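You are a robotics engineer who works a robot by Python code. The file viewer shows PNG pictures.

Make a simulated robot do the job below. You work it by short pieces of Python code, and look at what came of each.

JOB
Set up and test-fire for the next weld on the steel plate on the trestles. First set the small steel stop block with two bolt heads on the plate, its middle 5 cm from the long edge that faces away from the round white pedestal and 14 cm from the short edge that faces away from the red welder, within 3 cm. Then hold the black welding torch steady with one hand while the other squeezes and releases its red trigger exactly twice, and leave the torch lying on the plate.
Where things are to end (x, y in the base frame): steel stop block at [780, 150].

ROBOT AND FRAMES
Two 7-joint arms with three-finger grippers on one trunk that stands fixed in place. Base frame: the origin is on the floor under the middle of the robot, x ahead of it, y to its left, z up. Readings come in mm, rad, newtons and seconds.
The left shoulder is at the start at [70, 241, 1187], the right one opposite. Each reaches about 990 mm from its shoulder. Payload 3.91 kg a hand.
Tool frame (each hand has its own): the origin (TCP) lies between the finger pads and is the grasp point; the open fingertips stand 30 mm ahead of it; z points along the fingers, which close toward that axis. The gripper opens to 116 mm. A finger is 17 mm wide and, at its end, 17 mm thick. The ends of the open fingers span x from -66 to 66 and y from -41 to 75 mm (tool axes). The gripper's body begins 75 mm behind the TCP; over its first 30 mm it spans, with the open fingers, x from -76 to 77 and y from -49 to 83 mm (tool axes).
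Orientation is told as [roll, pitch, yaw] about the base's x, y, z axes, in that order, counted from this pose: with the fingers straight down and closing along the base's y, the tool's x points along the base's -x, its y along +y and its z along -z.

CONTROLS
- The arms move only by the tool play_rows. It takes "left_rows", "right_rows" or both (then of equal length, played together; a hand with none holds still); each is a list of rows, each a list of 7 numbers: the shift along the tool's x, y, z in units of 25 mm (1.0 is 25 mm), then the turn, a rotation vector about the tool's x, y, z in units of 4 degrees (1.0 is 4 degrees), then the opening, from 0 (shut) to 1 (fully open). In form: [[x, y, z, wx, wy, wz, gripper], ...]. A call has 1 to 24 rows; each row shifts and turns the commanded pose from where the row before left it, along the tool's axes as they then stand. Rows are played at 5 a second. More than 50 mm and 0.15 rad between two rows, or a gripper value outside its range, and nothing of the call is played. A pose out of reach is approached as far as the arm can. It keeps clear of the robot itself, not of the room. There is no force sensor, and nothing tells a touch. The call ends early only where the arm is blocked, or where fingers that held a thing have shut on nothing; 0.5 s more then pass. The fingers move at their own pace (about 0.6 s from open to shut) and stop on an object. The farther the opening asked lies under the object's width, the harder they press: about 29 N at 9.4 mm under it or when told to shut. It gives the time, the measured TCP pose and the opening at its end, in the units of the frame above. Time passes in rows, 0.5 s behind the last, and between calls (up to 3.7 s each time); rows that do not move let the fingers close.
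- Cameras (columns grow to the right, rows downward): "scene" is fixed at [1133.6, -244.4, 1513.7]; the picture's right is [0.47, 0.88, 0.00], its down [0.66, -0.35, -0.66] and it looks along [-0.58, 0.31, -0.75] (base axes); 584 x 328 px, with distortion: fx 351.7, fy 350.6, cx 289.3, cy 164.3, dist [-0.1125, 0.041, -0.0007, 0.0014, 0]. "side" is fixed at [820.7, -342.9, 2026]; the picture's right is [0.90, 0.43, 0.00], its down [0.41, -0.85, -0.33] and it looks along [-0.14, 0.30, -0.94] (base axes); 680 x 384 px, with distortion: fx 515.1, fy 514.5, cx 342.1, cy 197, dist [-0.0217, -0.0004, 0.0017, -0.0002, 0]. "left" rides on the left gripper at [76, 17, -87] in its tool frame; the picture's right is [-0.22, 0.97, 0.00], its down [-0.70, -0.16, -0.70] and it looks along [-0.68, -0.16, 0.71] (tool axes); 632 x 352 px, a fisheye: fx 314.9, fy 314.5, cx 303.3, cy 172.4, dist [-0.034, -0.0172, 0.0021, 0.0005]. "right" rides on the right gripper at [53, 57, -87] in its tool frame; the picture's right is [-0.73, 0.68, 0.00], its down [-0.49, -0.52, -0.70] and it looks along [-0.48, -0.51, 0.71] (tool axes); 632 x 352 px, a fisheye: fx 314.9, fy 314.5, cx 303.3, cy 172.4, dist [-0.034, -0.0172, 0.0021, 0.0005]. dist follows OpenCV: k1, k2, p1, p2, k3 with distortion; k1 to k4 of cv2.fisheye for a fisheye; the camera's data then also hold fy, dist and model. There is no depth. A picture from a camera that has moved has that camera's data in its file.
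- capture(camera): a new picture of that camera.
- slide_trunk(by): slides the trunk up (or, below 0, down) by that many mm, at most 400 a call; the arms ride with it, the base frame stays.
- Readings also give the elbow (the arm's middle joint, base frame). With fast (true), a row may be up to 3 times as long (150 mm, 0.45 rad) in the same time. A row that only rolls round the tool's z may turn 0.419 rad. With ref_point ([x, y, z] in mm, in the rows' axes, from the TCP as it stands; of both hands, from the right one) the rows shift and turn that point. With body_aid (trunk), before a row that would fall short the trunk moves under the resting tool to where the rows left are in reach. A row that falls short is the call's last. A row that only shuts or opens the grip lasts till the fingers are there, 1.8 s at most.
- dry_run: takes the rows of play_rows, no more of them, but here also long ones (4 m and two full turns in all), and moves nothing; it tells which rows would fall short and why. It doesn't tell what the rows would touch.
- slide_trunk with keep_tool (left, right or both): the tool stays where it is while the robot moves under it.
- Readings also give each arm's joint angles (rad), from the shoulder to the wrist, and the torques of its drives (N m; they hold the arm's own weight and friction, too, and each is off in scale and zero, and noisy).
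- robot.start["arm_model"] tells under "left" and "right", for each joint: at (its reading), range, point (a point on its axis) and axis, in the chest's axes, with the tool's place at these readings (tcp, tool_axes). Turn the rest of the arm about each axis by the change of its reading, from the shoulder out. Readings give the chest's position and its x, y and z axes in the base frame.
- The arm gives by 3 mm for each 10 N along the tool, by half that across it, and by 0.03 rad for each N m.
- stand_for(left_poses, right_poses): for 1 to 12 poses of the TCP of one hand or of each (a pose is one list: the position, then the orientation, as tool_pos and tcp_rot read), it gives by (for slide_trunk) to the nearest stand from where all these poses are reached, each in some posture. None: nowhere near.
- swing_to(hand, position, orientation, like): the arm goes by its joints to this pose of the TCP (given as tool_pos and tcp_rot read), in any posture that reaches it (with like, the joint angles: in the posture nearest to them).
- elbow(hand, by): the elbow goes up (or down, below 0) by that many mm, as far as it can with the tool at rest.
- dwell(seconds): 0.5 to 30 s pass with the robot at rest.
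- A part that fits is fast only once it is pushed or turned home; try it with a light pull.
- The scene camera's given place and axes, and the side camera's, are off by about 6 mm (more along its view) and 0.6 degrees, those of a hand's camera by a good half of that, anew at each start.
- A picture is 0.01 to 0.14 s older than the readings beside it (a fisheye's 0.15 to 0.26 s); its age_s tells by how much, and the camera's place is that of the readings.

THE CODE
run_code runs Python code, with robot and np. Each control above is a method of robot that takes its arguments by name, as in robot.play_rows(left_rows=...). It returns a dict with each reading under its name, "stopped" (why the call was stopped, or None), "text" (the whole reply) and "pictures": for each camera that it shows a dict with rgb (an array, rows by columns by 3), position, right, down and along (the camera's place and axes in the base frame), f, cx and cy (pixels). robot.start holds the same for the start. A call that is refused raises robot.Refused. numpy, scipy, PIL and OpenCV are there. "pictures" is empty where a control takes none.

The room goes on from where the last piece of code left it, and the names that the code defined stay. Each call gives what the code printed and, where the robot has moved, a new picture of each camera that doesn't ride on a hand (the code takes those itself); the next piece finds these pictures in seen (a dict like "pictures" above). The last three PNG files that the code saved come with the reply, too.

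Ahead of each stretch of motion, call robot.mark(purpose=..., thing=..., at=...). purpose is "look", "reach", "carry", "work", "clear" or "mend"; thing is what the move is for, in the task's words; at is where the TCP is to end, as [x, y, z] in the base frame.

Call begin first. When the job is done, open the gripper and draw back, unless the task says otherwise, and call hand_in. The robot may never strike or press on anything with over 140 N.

Request:
begin()

```text
The code runs in /workdir/runs/start0.
clock: 0.0
left_tool_pos: [658.8, 264.5, 1071.7]
left_tcp_rot: [0.001, 0.002, 0.001]
left_opening: 116.0
left_joint angles: [2.543, 0.108, 0.052, 1.52, 0.192, -1.204, 0.387]
left_joint torques: [24.41, -2.09, 1.73, -10.12, 0.07, 0.04, 0.05]
left_elbow: [303.3, 279.8, 1470.7]
right_tool_pos: [643.9, -201.5, 1046.4]
right_tcp_rot: [0.0, 0.002, 0.002]
right_opening: 116.0
right_joint angles: [2.543, 0.024, 0.117, 1.602, 0.194, -1.108, 0.445]
right_joint torques: [21.87, 0.65, 0.55, -9.48, 0.04, 0.06, -0.03]
right_elbow: [304.6, -245.8, 1475.3]
trunk travel left (down, up): [-724.0, 116.0]
chest position: [4.9, -0.2, 1187.2]
chest axes: [[1.0, 0.0004, -0.0039], [-0.0004, 1.0, 0.0001], [0.0039, -0.0001, 1.0]]
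at 0 s; pictures: scene, side
```

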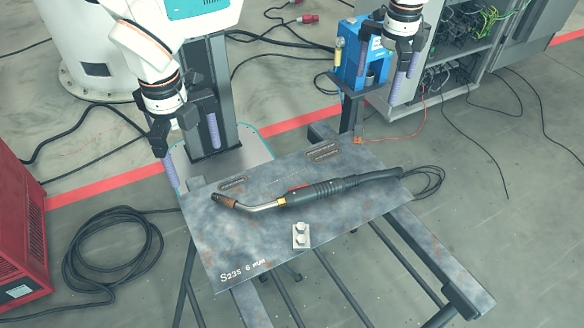

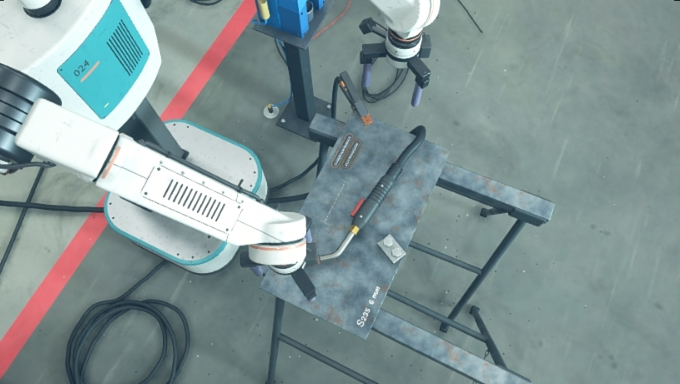

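```python
import cv2, json
from PIL import Image
st=robot.start
print(st.keys())
print(st['text'])
for k,v in st['pictures'].items():
    print(k,{a:b for a,b in v.items() if a!='rgb'})
print(st['arm_model'])
def up(rgb,box,s,name):
    x0,y0,x1,y1=box
    im=cv2.resize(np.asarray(rgb)[y0:y1,x0:x1],None,fx=s,fy=s,interpolation=cv2.INTER_CUBIC)
    Image.fromarray(im).save(name)
up(st['pictures']['scene']['rgb'],(160,110,460,310),4,'a.png')
up(st['pictures']['side']['rgb'],(240,90,480,350),4,'b.png')
```

```text
dict_keys(['stopped', 'text', 'clock', 'left_tool_pos', 'left_tcp_rot', 'left_opening', 'left_joint angles', 'left_joint torques', 'left_elbow', 'right_tool_pos', 'right_tcp_rot', 'right_opening', 'right_joint angles', 'right_joint torques', 'right_elbow', 'trunk travel left (down, up)', 'chest position', 'chest axes', 'pictures', 'arm_model'])
clock: 0.0
left_tool_pos: [658.8, 264.5, 1071.7]
left_tcp_rot: [0.001, 0.002, 0.001]
left_opening: 116.0
left_joint angles: [2.543, 0.108, 0.052, 1.52, 0.192, -1.204, 0.387]
left_joint torques: [24.41, -2.09, 1.73, -10.12, 0.07, 0.04, 0.05]
left_elbow: [303.3, 279.8, 1470.7]
right_tool_pos: [643.9, -201.5, 1046.4]
right_tcp_rot: [0.0, 0.002, 0.002]
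right_opening: 116.0
right_joint angles: [2.543, 0.024, 0.117, 1.602, 0.194, -1.108, 0.445]
right_joint torques: [21.87, 0.65, 0.55, -9.48, 0.04, 0.06, -0.03]
right_elbow: [304.6, -245.8, 1475.3]
trunk travel left (down, up): [-724.0, 116.0]
chest position: [4.9, -0.2, 1187.2]
chest axes: [[1.0, 0.0004, -0.0039], [-0.0004, 1.0, 0.0001], [0.0039, -0.0001, 1.0]]
scene {'position': array([1133.6, -244.4, 1513.7]), 'right': array([0.4689, 0.8832, 0.    ]), 'down': array([ 0.6628, -0.3519, -0.6609]), 'along': array([-0.5837,  0.3099, -0.7505]), 'f': 351.7, 'cx': 289.3, 'cy': 164.3, 'fy': 350.6, 'dist': array([-0.1125,  0.041 , -0.0007,  0.0014,  0.    ]), 'model': 'radial', 'age_s': 0.046}
right {'position': array([ 587.8, -143.5, 1133.7]), 'right': array([ 7.312e-01,  6.822e-01, -3.000e-04]), 'down': array([ 0.4877, -0.5224,  0.6994]), 'along': array([ 0.4771, -0.5116, -0.7147]), 'f': 314.9, 'cx': 303.3, 'cy': 172.4, 'fy': 314.5, 'dist': array([-0.034 , -0.0172,  0.0021,  0.0005]), 'model': 'fisheye', 'age_s': 0.166}
left {'position': array([ 585.7,  281.4, 1158. ]), 'right': array([2.210e-01, 9.752e-01, 8.000e-04]), 'down': array([ 0.698 , -0.1587,  0.6983]), 'along': array([ 0.6812, -0.1537, -0.7158]), 'f': 314.9, 'cx': 303.3, 'cy': 172.4, 'fy': 314.5, 'dist': array([-0.034 , -0.0172,  0.0021,  0.0005]), 'model': 'fisheye', 'age_s': 0.161}
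side {'position': array([ 820.7, -342.9, 2026. ]), 'right': array([0.9022, 0.4313, 0.    ]), 'down': array([ 0.4066, -0.8506, -0.3334]), 'along': array([-0.1438,  0.3008, -0.9428]), 'f': 515.1, 'cx': 342.1, 'cy': 197.0, 'fy': 514.5, 'dist': array([-0.0217, -0.0004,  0.0017, -0.0002,  0.    ]), 'model': 'radial', 'age_s': 0.024}
{'left': {'at': [2.5426, 0.10734, 0.05271, 1.51983, 0.19251, -1.20498, 0.38729], 'range': [[-1.15192, 2.96706], [-0.40143, 2.56563], [-2.56563, 2.56563], [0.03491, 2.51327], [-2.86234, 2.86234], [-2.86234, 2.86234], [-3.00197, 3.00197]], 'point': [[65.4, 165.2, 0.5], [65.4, 241.1, 0.5], [127.3, 253.0, 91.9], [298.7, 279.1, 287.2], [422.4, 276.8, 250.9], [649.7, 264.4, 115.0], [650.1, 264.4, 60.0]], 'axis': [[0.0, -1.0, 0.0001], [-0.8281, 0.0001, 0.5606], [-0.5574, -0.1073, -0.8233], [-0.0163, 0.9928, -0.1183], [-0.8574, 0.047, 0.5125], [-0.3297, -0.8022, 0.4978], [-0.007, -0.0001, 1.0]], 'slides': [False, False, False, False, False, False, False], 'tcp': [651.3, 264.4, -110.0], 'tool_axes': [[-1.0, -0.001, -0.007], [-0.001, 1.0, 0.0001], [0.007, 0.0001, -1.0]]}, 'right': {'at': [2.54294, 0.02461, 0.11659, 1.60204, 0.19373, -1.10759, 0.44436], 'range': [[-1.15192, 2.96706], [-0.40143, 2.56563], [-2.56563, 2.56563], [0.03491, 2.51327], [-2.86234, 2.86234], [-2.86234, 2.86234], [-3.00197, 3.00197]], 'point': [[65.4, -164.9, 0.6], [65.4, -240.8, 0.6], [127.6, -243.6, 92.5], [299.5, -246.2, 289.0], [419.2, -232.2, 243.0], [633.0, -201.2, 89.3], [633.3, -201.2, 34.3]], 'axis': [[0.0, -1.0, 0.0001], [0.8283, -0.0001, -0.5604], [0.5602, -0.0246, 0.828], [-0.0826, 0.9929, 0.0854], [0.8063, 0.1169, -0.5798], [0.3759, -0.7817, -0.4975], [0.0067, -0.0001, -1.0]], 'slides': [False, False, False, False, False, False, False], 'tcp': [634.5, -201.3, -135.7], 'tool_axes':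 [[-1.0, -0.0004, -0.0067], [-0.0004, 1.0, -0.0001], [0.0067, -0.0001, -1.0]]}}
at 0 s; pictures: a.png, b.png
```

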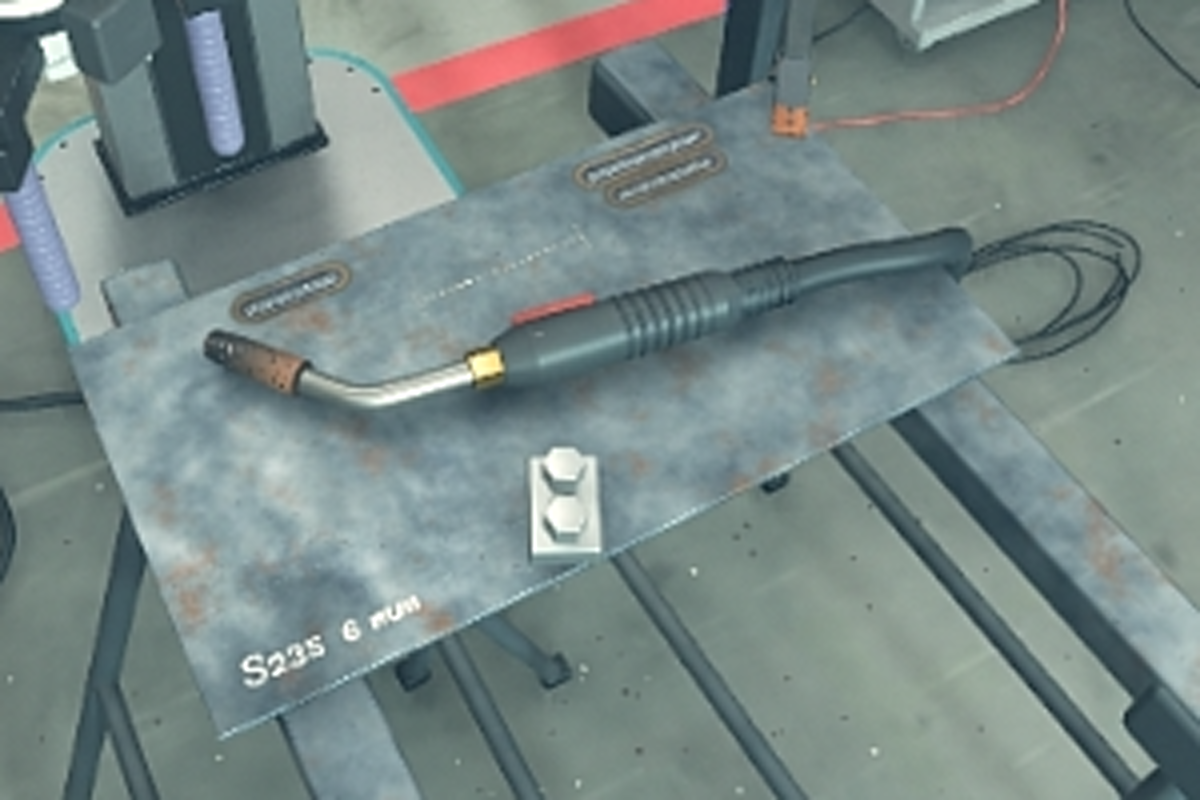

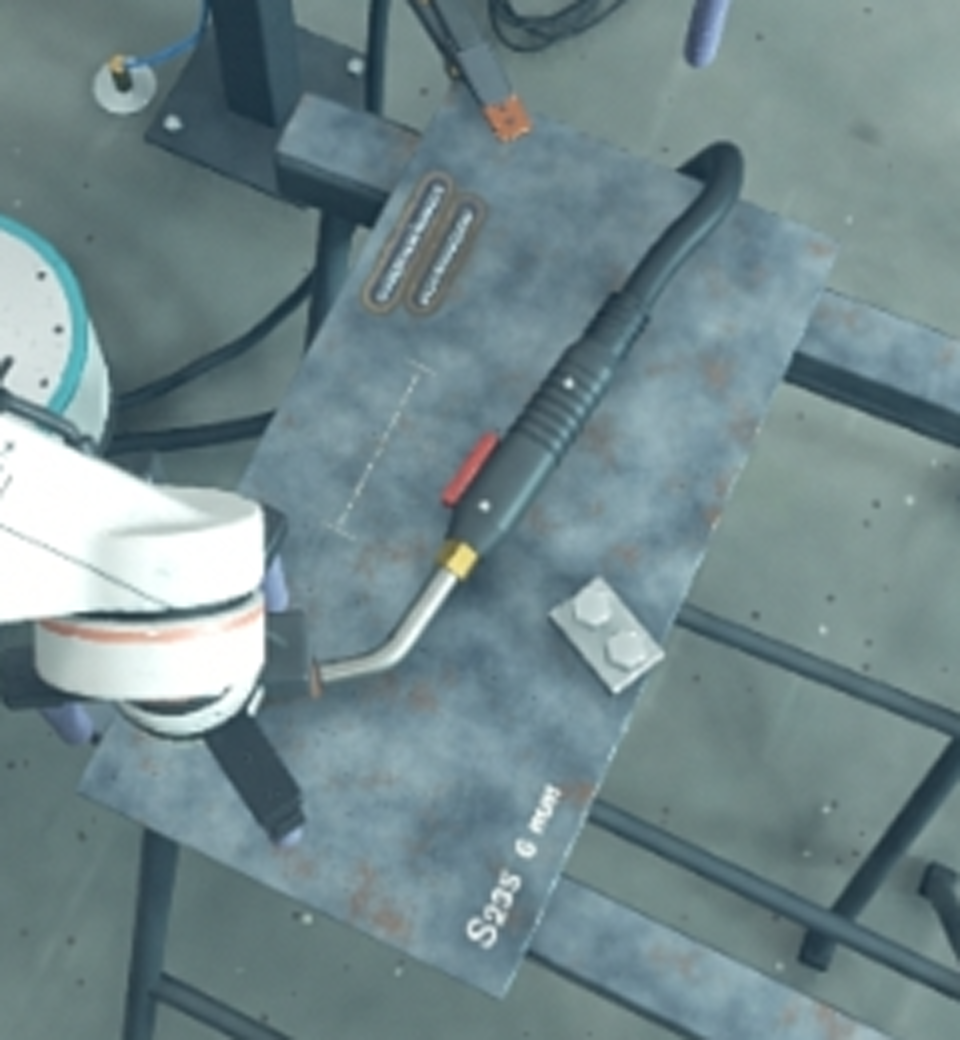

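```python
P0=st['pictures']
def KD(c):
    return np.array([[c['f'],0,c['cx']],[0,c.get('fy',c['f']),c['cy']],[0,0,1.]]),np.array(c['dist'],float)
def Rc(c): 
    return np.array([c['right'],c['down'],c['along']],float).T
def ray(c,uv):
    K,D=KD(c); p=np.array(uv,float).reshape(1,1,2)
    n=(cv2.fisheye.undistortPoints(p,K,D) if c['model']=='fisheye' else cv2.undistortPointsIter(p,K,D,None,None,(3,100,1e-10)) if hasattr(cv2,'undistortPointsIter') else cv2.undistortPoints(p,K,D)).ravel()
    d=Rc(c)@np.array([n[0],n[1],1]); return np.array(c['position'],float),d/np.linalg.norm(d)
def proj(c,X):
    K,D=KD(c); X=np.array(X,float).reshape(-1,3)
    Xc=(X-np.array(c['position']))@Rc(c)
    if c['model']=='fisheye':
        return cv2.fisheye.projectPoints(Xc.reshape(-1,1,3),np.zeros(3),np.zeros(3),K,D)[0].reshape(-1,2)
    return cv2.projectPoints(Xc,np.zeros(3),np.zeros(3),K,D)[0].reshape(-1,2)
def tri(*obs):
    A=np.zeros((3,3));b=np.zeros(3);rs=[]
    for c,uv in obs:
        o,d=ray(c,uv);M=np.eye(3)-np.outer(d,d);A+=M;b+=M@o;rs.append((o,M))
    X=np.linalg.solve(A,b)
    return X.round(1),[round(float(np.linalg.norm(M@(X-o))),1) for o,M in rs]
def onz(c,uv,z):
    o,d=ray(c,uv);return (o+d*(z-o[2])/d[2]).round(1)
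def un(p,box,s): return (box[0]+(p[0]+.5)/s-.5,box[1]+(p[1]+.5)/s-.5)
A=lambda *p:(P0['scene'],un(p,(160,110),4))
B=lambda *p:(P0['side'],un(p,(240,90),4))
for n,a,b in [('corner far right',(222,738),(503,997)),('far left',(1018,352),(838,243)),('near right',(70,347),(78,792)),
 ('bolt1',(565,463),(592,605)),('bolt2',(566,512),(626,648)),('brass',(486,366),(458,558)),('trig a',(515,318),(449,499)),('trig b',(593,298),(493,437)),
 ('clamp',(790,121),(508,118)),('blk c1',(532,553),(615,691)),('blk c2',(601,551),(663,654)),('blk c3',(597,457),(598,577)),('blk c4',(531,458),(550,613)),('handle end',(790,278),(632,303))]:
    print(n,tri(A(*a),B(*b)))
up(P0['left']['rgb'],(0,0,632,352),2,'a.png')
up(P0['right']['rgb'],(0,0,632,352),2,'b.png')
```

```text
corner far right (array([ 832.5, -248.6,  822.7]), [5.4, 5.4])
far left (array([828.2, 279.3, 802.8]), [4.8, 4.8])
near right (array([ 560. , -248.3,  823.6]), [3.3, 3.3])
bolt1 (array([784.5, -24.8, 845.8]), [5.4, 5.4])
bolt2 (array([813.1, -40.5, 848.9]), [5.2, 5.2])
brass (array([700.4, -30.7, 837.7]), [5.5, 5.5])
trig a (array([ 6.802e+02, -7.000e-01,  8.423e+02]), [5.4, 5.4])
trig b (array([686.9,  48.7, 839. ]), [4.5, 4.5])
clamp (array([599.1, 262.6, 815.4]), [5.1, 5.1])
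blk c1 (array([817.7, -62.9, 831. ]), [5.7, 5.7])
blk c2 (array([834.2, -29.8, 830.7]), [5.4, 5.4])
blk c3 (array([780.2,  -1.6, 827.5]), [4.7, 4.7])
blk c4 (array([763.5, -35. , 828.5]), [5.1, 5.1])
handle end (array([726.8, 169.3, 831.7]), [5.1, 5.1])
at 0 s; pictures: a.png, b.png
```

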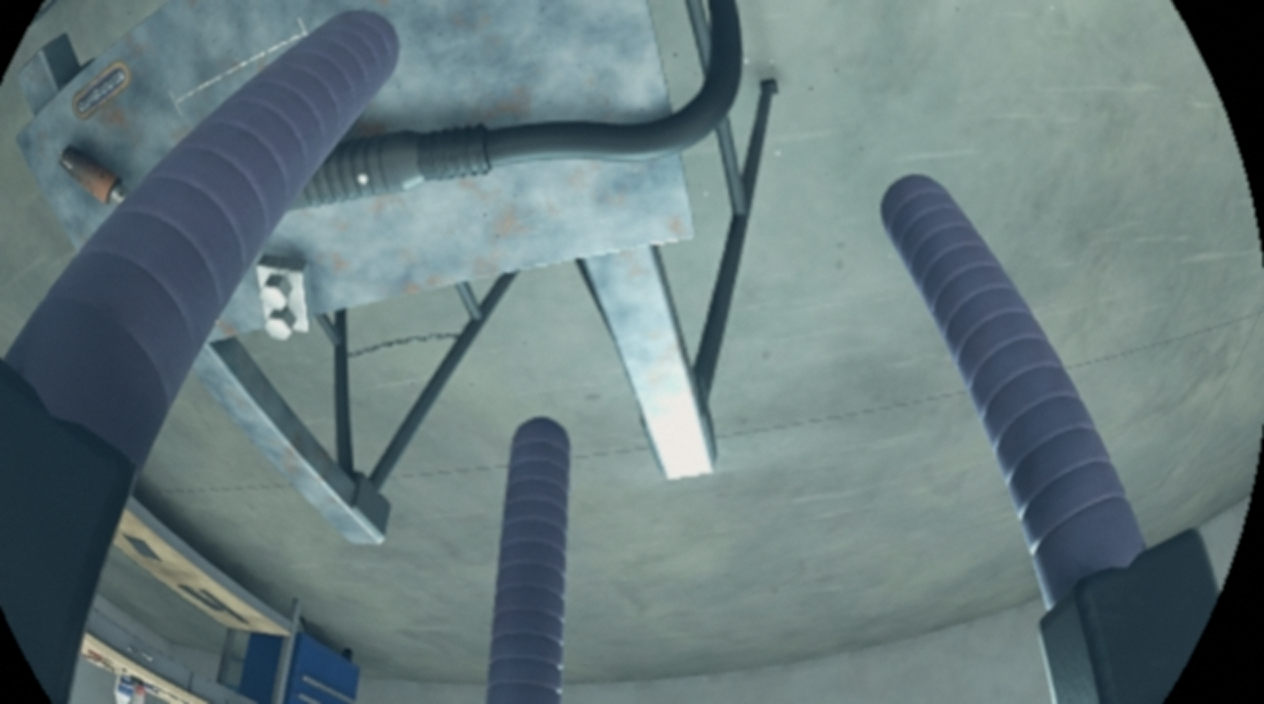

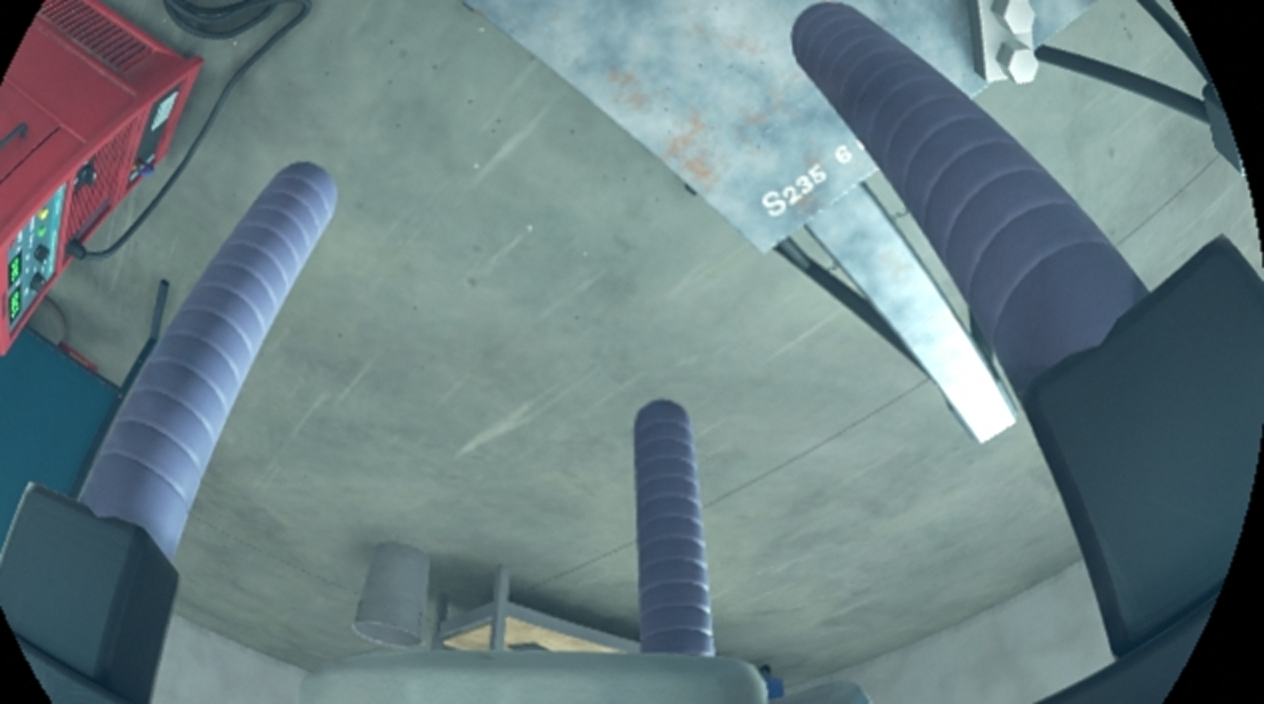

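```python
def cap(cam,n=4):
    L=[robot.capture(camera=cam)['pictures'][cam] for _ in range(n)]
    c=dict(L[-1]); c['rgb']=np.mean([np.asarray(l['rgb'],float) for l in L],0).round().astype(np.uint8); return c
P1={k:cap(k) for k in ['scene','side','left','right']}
def grid(rgb,box,s,name,step=10,pts=None,gain=1.0):
    x0,y0,x1,y1=box
    im=cv2.resize(np.asarray(rgb)[y0:y1,x0:x1],None,fx=s,fy=s,interpolation=cv2.INTER_CUBIC)
    im=np.ascontiguousarray(np.clip(im*float(gain),0,255).astype(np.uint8))
    for x in range(-(-x0//step)*step,x1,step):
        X=int((x-x0+.5)*s); cv2.line(im,(X,0),(X,8),(255,255,0),1); cv2.putText(im,str(x),(X-12,20),0,.4,(255,255,0),1)
    for y in range(-(-y0//step)*step,y1,step):
        Y=int((y-y0+.5)*s); cv2.line(im,(0,Y),(8,Y),(255,255,0),1); cv2.putText(im,str(y),(10,Y+4),0,.4,(255,255,0),1)
    if pts is not None:
        for p in pts:
            if np.all(np.abs(p)<5000): cv2.circle(im,(int(round((p[0]-x0+.5)*s-.5)),int(round((p[1]-y0+.5)*s-.5))),2,(255,0,255),-1)
    Image.fromarray(im).save(name)
grid(P1['left']['rgb'],(0,0,180,180),6,'a.png')
grid(P1['left']['rgb'],(140,0,380,140),6,'b.png')
grid(P1['right']['rgb'],(360,0,560,140),6,'c.png')
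```

```text
at 0 s; pictures: a.png, b.png, c.png
```

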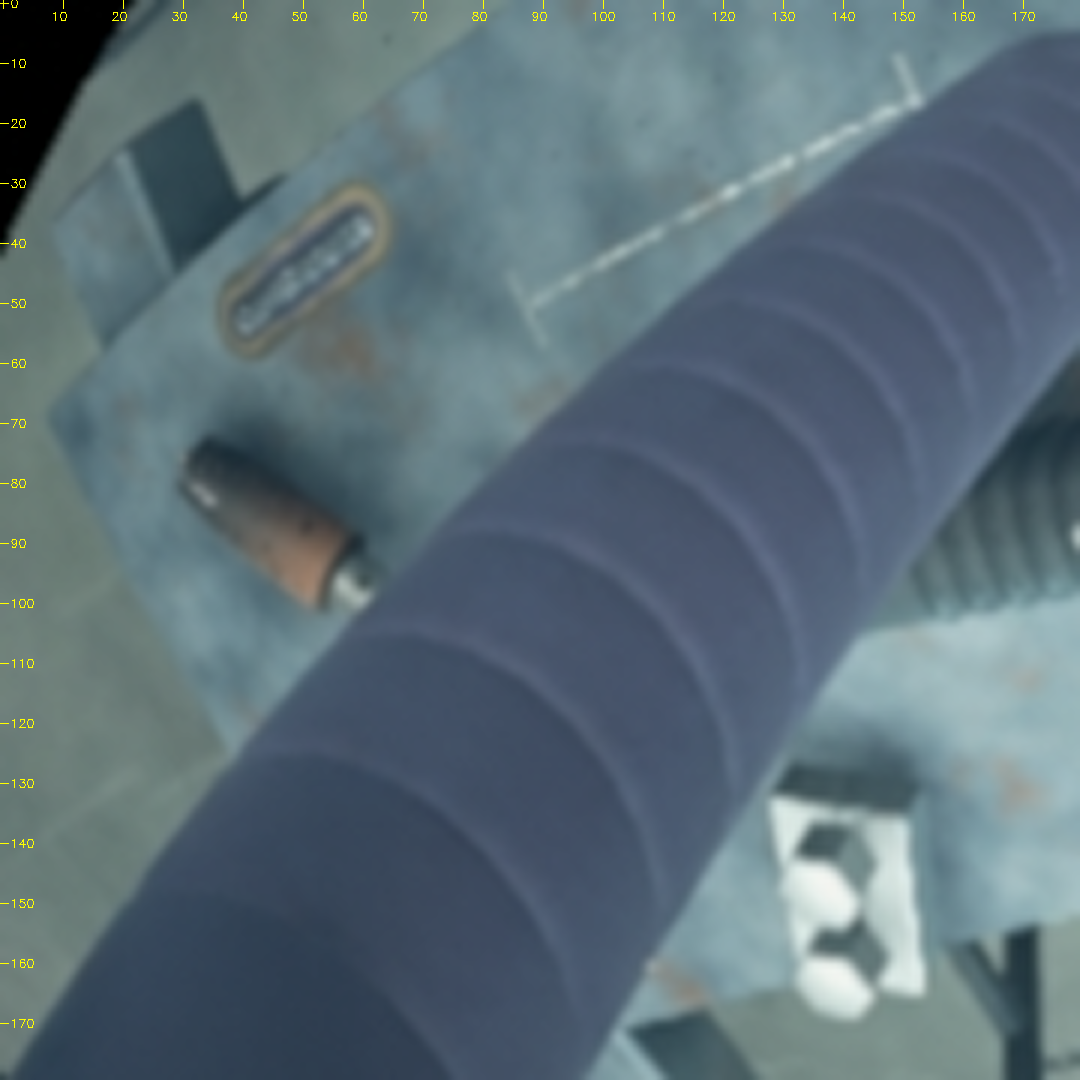

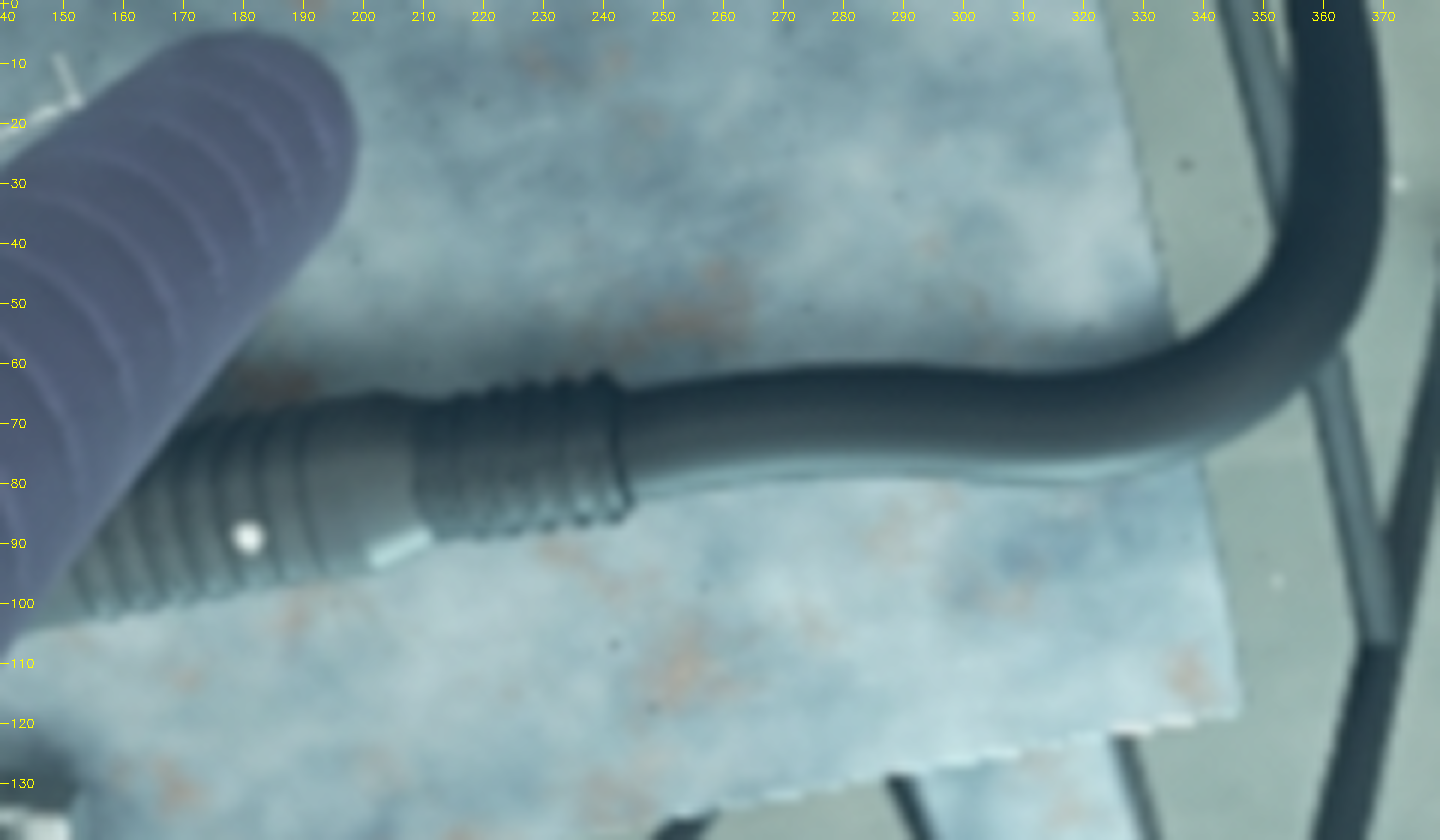

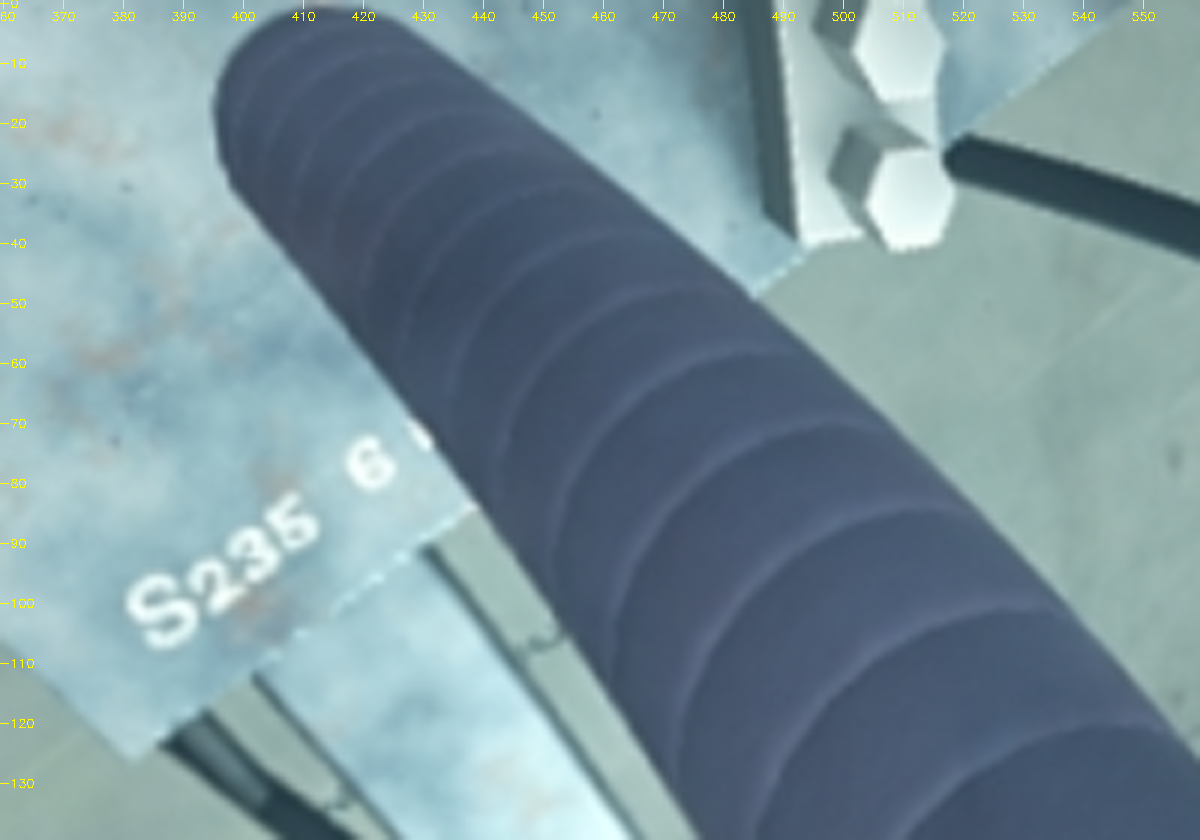

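```python
grid(P1['scene']['rgb'],(170,120,430,300),6,'a.png')
grid(P1['side']['rgb'],(300,100,460,240),8,'b.png')
grid(P1['side']['rgb'],(230,200,430,350),7,'c.png')
```

```text
at 0 s; pictures: a.png, b.png, c.png
```

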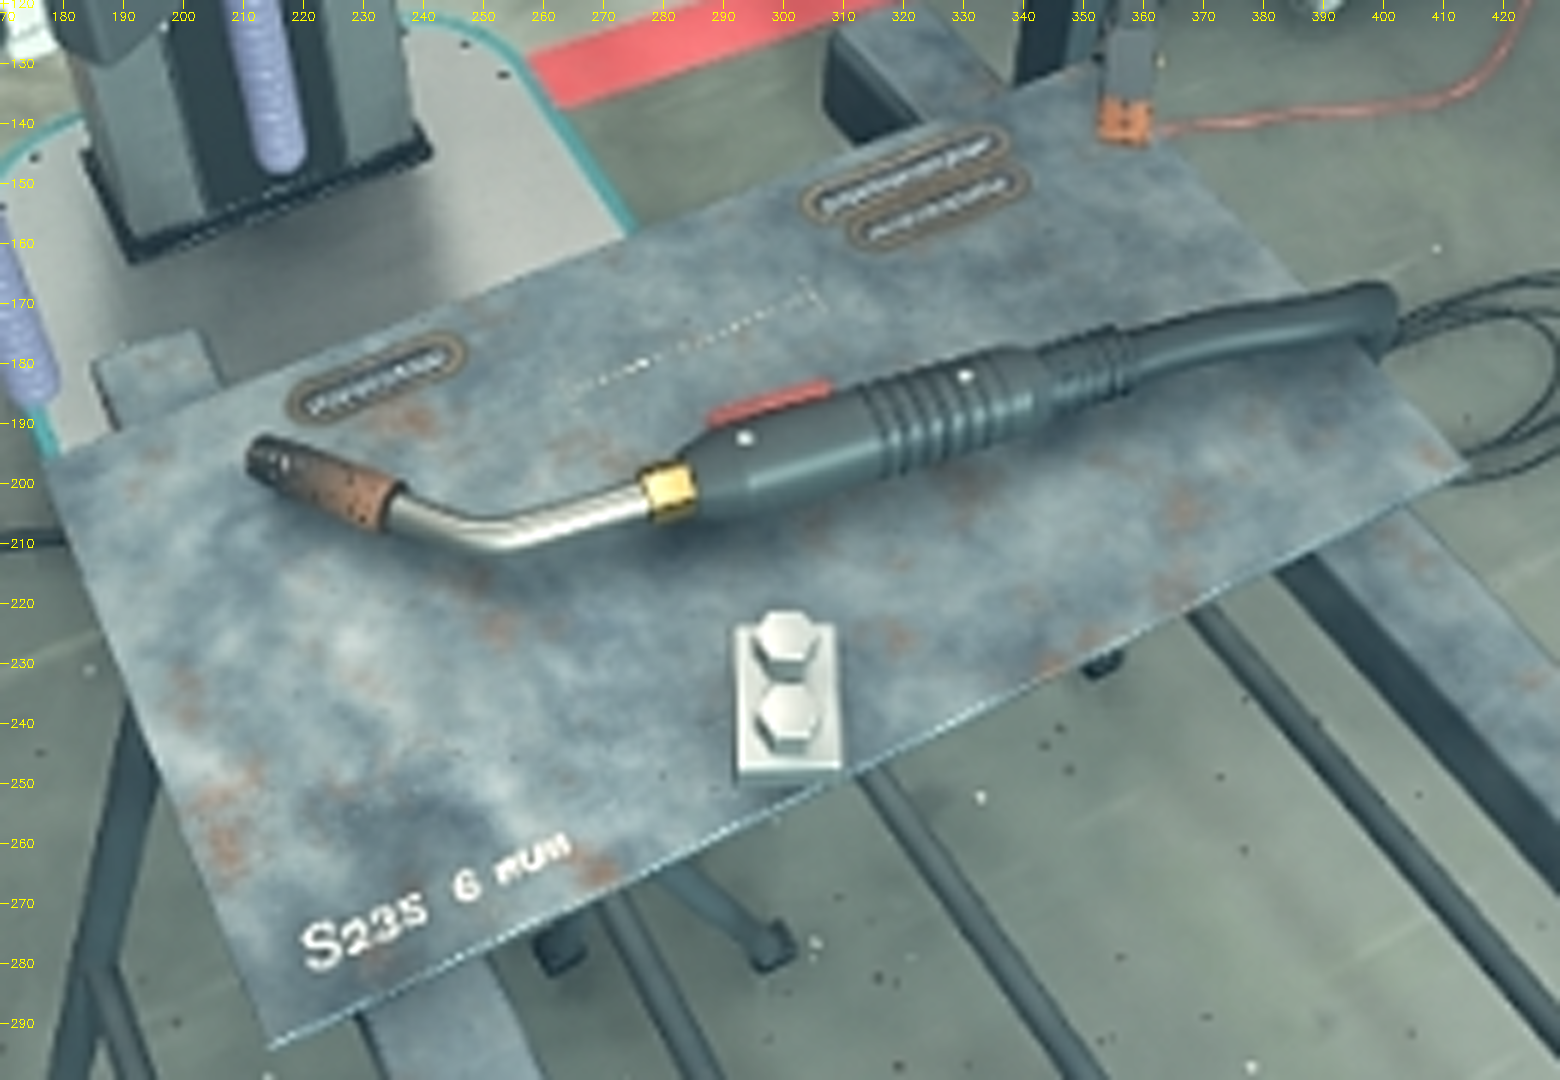

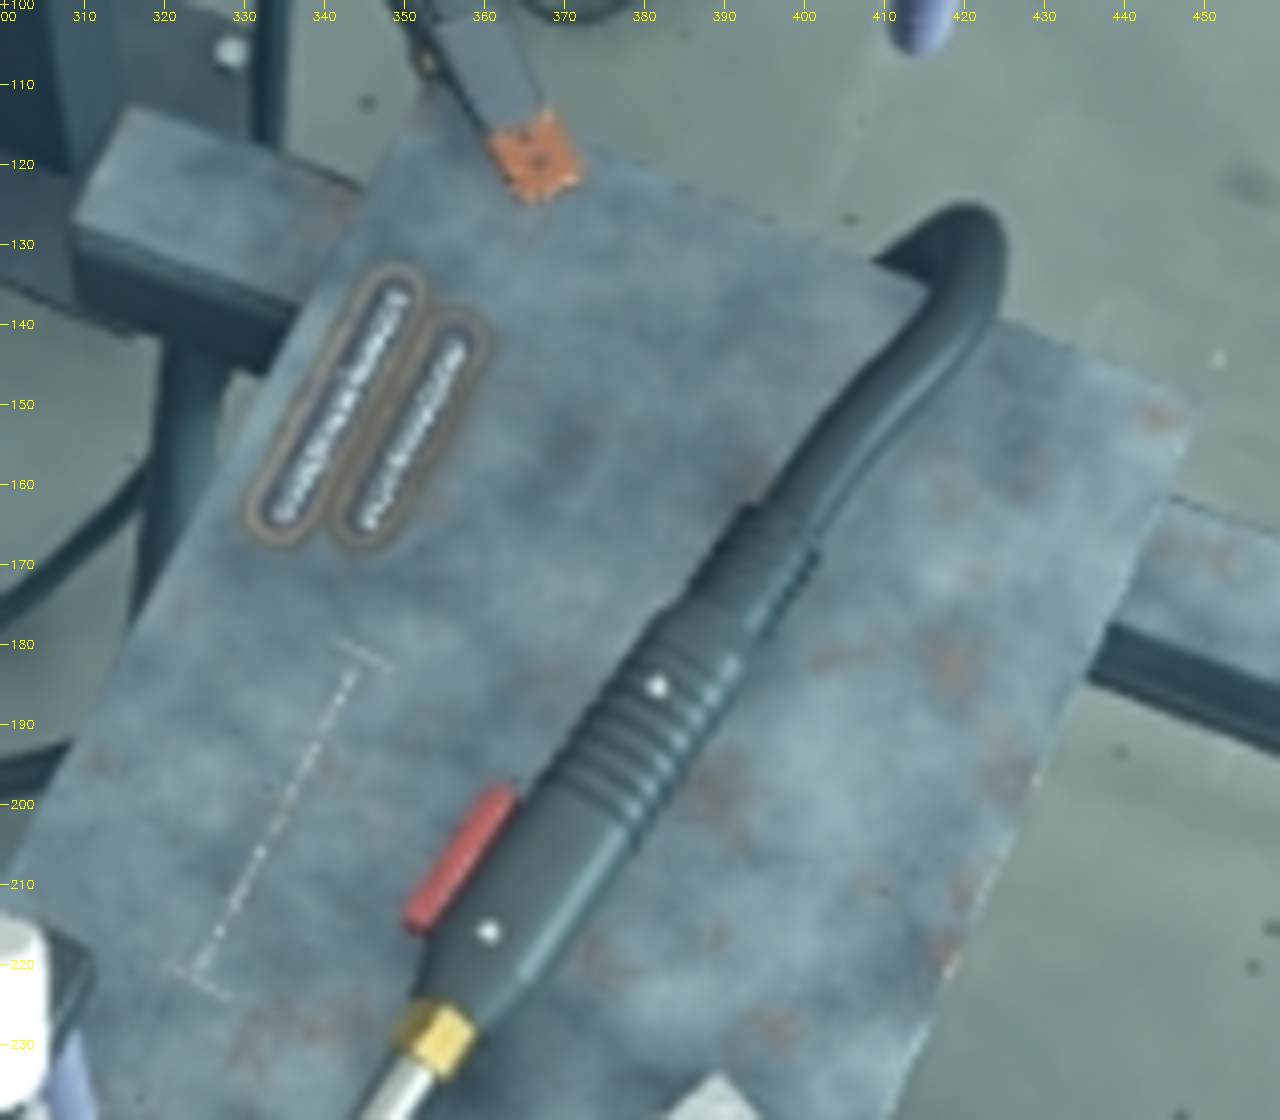

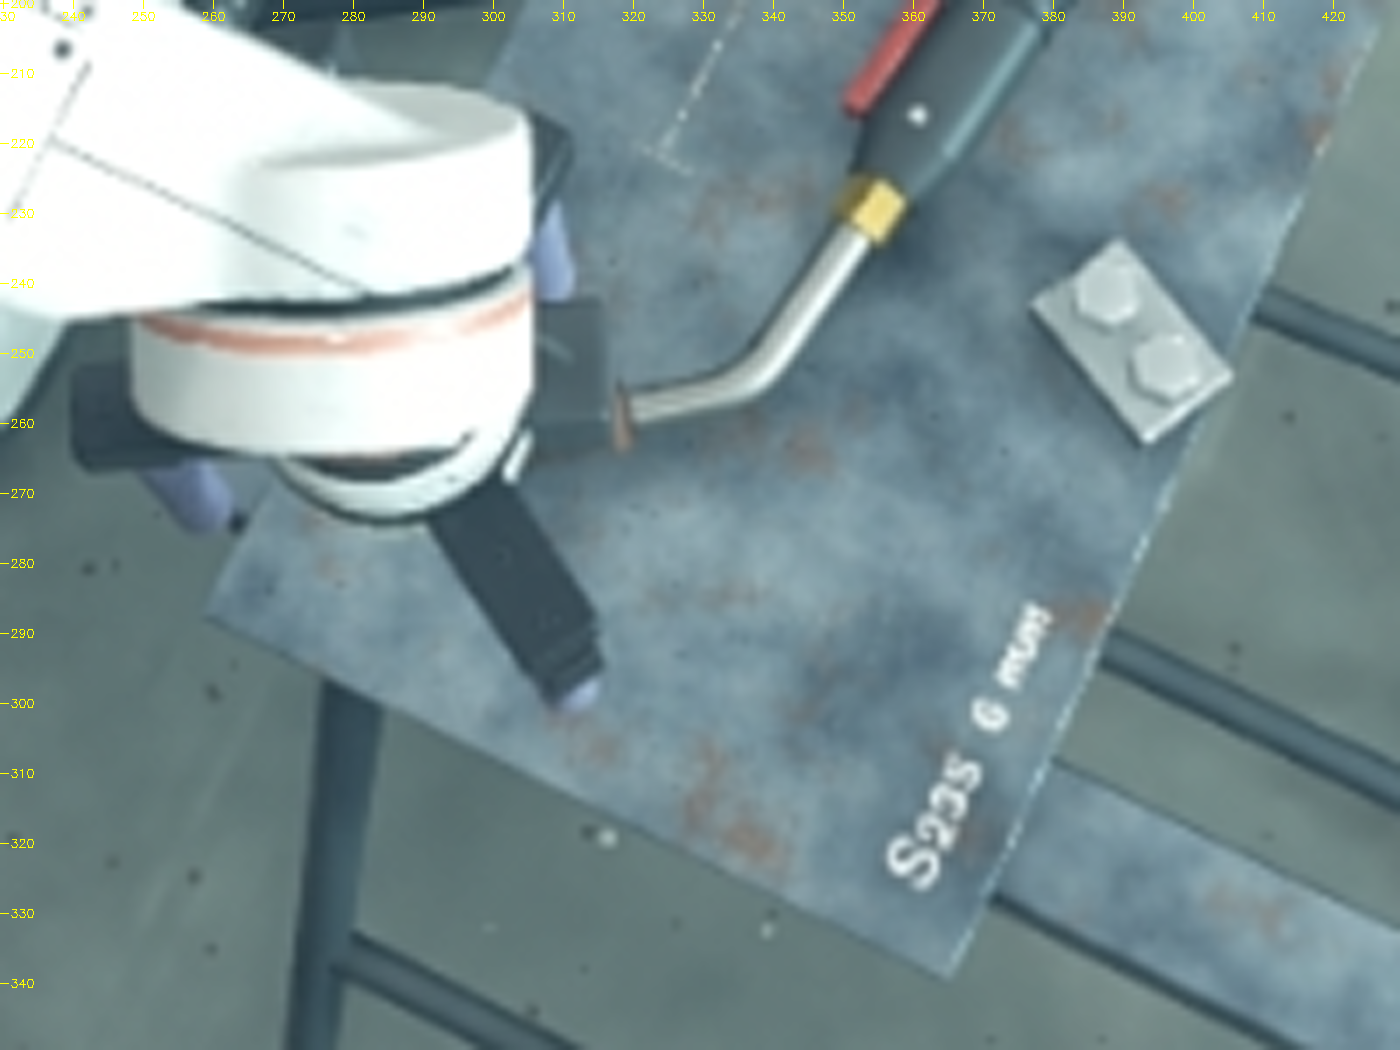

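```python
from scipy.spatial.transform import Rotation as Rot
from scipy.optimize import least_squares
R0=np.diag([-1.,1,-1])
def Rtool(rpy): return Rot.from_euler('xyz',rpy).as_matrix()@R0
def rpy_of(R): return Rot.from_matrix(R@R0.T).as_euler('xyz')
VIEWS={'sc':('scene',P1['scene']),'si':('side',P1['side']),'l0':('left',P1['left']),'r0':('right',P1['right'])}
sc=lambda *p:('sc',un(p,(170,120),6)); s1=lambda *p:('si',un(p,(300,100),8)); s2=lambda *p:('si',un(p,(230,200),7))
l1=lambda *p:('l0',un(p,(0,0),6)); l2=lambda *p:('l0',un(p,(140,0),6)); r1=lambda *p:('r0',un(p,(360,0),6))
OBS={ # name:(on plate?, obs)
'cFR':(1,[sc(270,1046),s2(950,979),r1(133,762)]),
'cFL':(1,[sc(1470,466),s1(1198,402),l2(1243,714)]),
'cNR':(1,[sc(42,460),s2(203,612),l1(47,412)]),
'chalkA':(1,[sc(570,394),s1(197,980),l1(528,309)]),
'chalkB':(1,[sc(813,294),s1(362,654),l1(918,100)]),
'six':(1,[sc(467,885),s2(990,713),r1(370,465)]),
'S':(1,[sc(322,946),s2(912,862),r1(160,612)]),
'rust1':(1,[sc(1432,457),s1(1160,415),l2(1190,675)]),
'rust2':(1,[sc(898,636),s1(775,1028),l2(178,792)]),
'rust3':(1,[sc(1185,512),s1(955,672),l2(678,678)]),
'dot':(1,[sc(663,776),s2(1035,509),r1(595,115)]),
'weld':(1,[sc(377,378),l1(304,272)]),
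'weld2':(1,[sc(906,174),s1(340,405)]),
'screwB':(0,[sc(965,375),s1(658,686),l2(247,537)]),
'screwA':(0,[sc(745,438),s1(489,931)]),
'bolt1':(0,[sc(786,634),s2(1108,292),l1(820,896),r1(899,47)]),
'bolt2':(0,[sc(789,708),s2(1168,364),l1(836,988),r1(910,200)]),
'b1':(0,[sc(739,770),s2(1147,444),r1(802,245)]),
'b2':(0,[sc(843,767),s2(1233,376),l1(925,995)]),
'b3':(0,[sc(835,624),s2(1118,238),l1(908,817)]),
'b4':(0,[sc(736,626),s2(1031,304),l1(770,797)]),
'clamp':(0,[sc(1126,122),s1(540,161)]),
}
CAMS=['scene','side','left','right']
def corr(name,c,cp=None):
    if cp is None: cp=CP
    p=cp[name]; R=Rc(c); U,_,Vt=np.linalg.svd(R); R=U@Vt
    R2=R@Rot.from_rotvec(p[3:]).as_matrix(); d=dict(c)
    d['position']=np.array(c['position'])+R@p[:3]; d['right'],d['down'],d['along']=R2.T
    return d
KNOWN=[] # (view,uv,X,sigma px)
def BA(verbose=True):
    global CP,PT,ZP
    names=list(OBS)
    x0=np.r_[np.zeros(24),815.,np.concatenate([tri(*[(VIEWS[v][1],uv) for v,uv in OBS[n][1]])[0] for n in names])]
    def res(x):
        cp={k:x[6*i:6*i+6] for i,k in enumerate(CAMS)}
        V={v:corr(k,c,cp) for v,(k,c) in VIEWS.items()}
        r=[]
        for k in CAMS:
            s=1 if k in('scene','side') else .55
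            r+=list(cp[k][:3]/(np.array([3.5,3.5,6])*s))+list(cp[k][3:]/(np.radians(.4)*s))
        for i,n in enumerate(names):
            X=x[25+3*i:28+3*i]
            if OBS[n][0]: r.append((X[2]-x[24])/.3)
            for v,uv in OBS[n][1]: r+=list((proj(V[v],X)[0]-uv)/(.8 if n.startswith('rust') else .4))
        for v,uv,X,s in KNOWN: r+=list((proj(V[v],X)[0]-uv)/s)
        return np.array(r)
    s=least_squares(res,x0,x_scale='jac',loss='soft_l1',f_scale=2)
    x=s.x; CP={k:x[6*i:6*i+6] for i,k in enumerate(CAMS)}; ZP=x[24]
    PT={n:x[25+3*i:28+3*i] for i,n in enumerate(names)}
    sd=np.sqrt(np.diag(np.linalg.inv(s.jac.T@s.jac)))
    print('rms',np.sqrt(np.mean(s.fun**2)),'max',np.abs(s.fun).max(),'ZP',ZP,sd[24])
    for k in CAMS: print(k,CP[k][:3].round(1),np.degrees(CP[k][3:]).round(2))
    if verbose:
        for i,n in enumerate(names): print(n,PT[n].round(1),sd[25+3*i:28+3*i].round(1))
np.set_printoptions(suppress=True)
BA()
def tips(pos,rot,op,z=21.5):
    r=op/2+8.5; R=Rtool(rot)
    return np.array([np.array(pos)+R@np.array([r*np.cos(a),r*np.sin(a),z]) for a in np.radians([90,-30,210])])
def sph(c,X,r,n=24):
    o=np.array(c['position']);d=X-o;d/=np.linalg.norm(d);u=np.cross(d,[.3,.5,.8]);u/=np.linalg.norm(u);v=np.cross(d,u)
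    return proj(c,[X+r*(np.cos(a)*u+np.sin(a)*v) for a in np.linspace(0,2*np.pi,n,endpoint=False)])
TL=tips(st['left_tool_pos'],st['left_tcp_rot'],116);TR=tips(st['right_tool_pos'],st['right_tcp_rot'],116)
c=corr('left',P1['left']);grid(c['rgb'],(100,0,560,260),3,'a.png',20,np.vstack([sph(c,X,8.5) for X in TL]))
c=corr('right',P1['right']);grid(c['rgb'],(80,0,540,260),3,'b.png',20,np.vstack([sph(c,X,8.5) for X in TR]))
c=corr('scene',P1['scene']);grid(c['rgb'],(100,0,460,200),4,'c.png',20,np.vstack([sph(c,X,8.5,8) for X in np.vstack([TL,TR])]))
```

```text
rms 2.5148829787285565 max 27.399874533397792 ZP 804.6733341290395 3.1770665630329438
scene [ 4.  -0.4  1. ] [-0.04  0.22 -0.34]
side [-0.6 -0.1 -5.2] [-0.06 -0.14  0.06]
left [-1.9 -3.2 -0.9] [ 0.03 -0.31  0.15]
right [2.  1.6 0. ] [-0.1   0.09  0.23]
cFR [ 829.8 -247.   804.7] [2.4 2.4 3.2]
cFL [829.5 282.7 804.7] [2.5 2.4 3.2]
cNR [ 549.8 -246.4  804.7] [2.4 2.6 3.2]
chalkA [619.8 -35.2 804.8] [2.2 2.  3.2]
chalkB [619.2  84.9 804.7] [2.1 1.9 3.2]
six [ 806.  -162.9  804.8] [2.3 2.1 3.2]
S [ 803.2 -218.2  804.7] [2.3 2.3 3.2]
rust1 [817.6 272.5 804.6] [2.6 2.5 3.2]
rust2 [788.3  27.8 804.7] [2.4 2.1 3.2]
rust3 [791.9 161.3 804.7] [2.5 2.2 3.2]
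dot [786.9 -86.1 804.2] [2.9 2.7 3.2]
weld [ 574.2 -103.8  804.7] [2.3 2.3 3.2]
weld2 [575.1 160.4 804.7] [2.4 2.3 3.2]
screwB [712.7 100.8 843.4] [2.1 1.9 3. ]
screwA [698.8   7.4 841.7] [2.4 2.2 4.1]
bolt1 [783.5 -20.4 836.5] [2.2 1.9 3. ]
bolt2 [812.  -34.9 836.5] [2.3 1.9 3.1]
b1 [816.8 -58.4 820.5] [2.3 1.9 3.2]
b2 [833.3 -24.2 819.2] [2.3 2.  3.2]
b3 [778.7   3.9 818.9] [2.2 1.9 3.2]
b4 [761.2 -31.  819.8] [2.2 2.  3.2]
clamp [598.6 266.9 811.6] [2.8 3.1 4.9]
at 0 s; pictures: a.png, b.png, c.png
```

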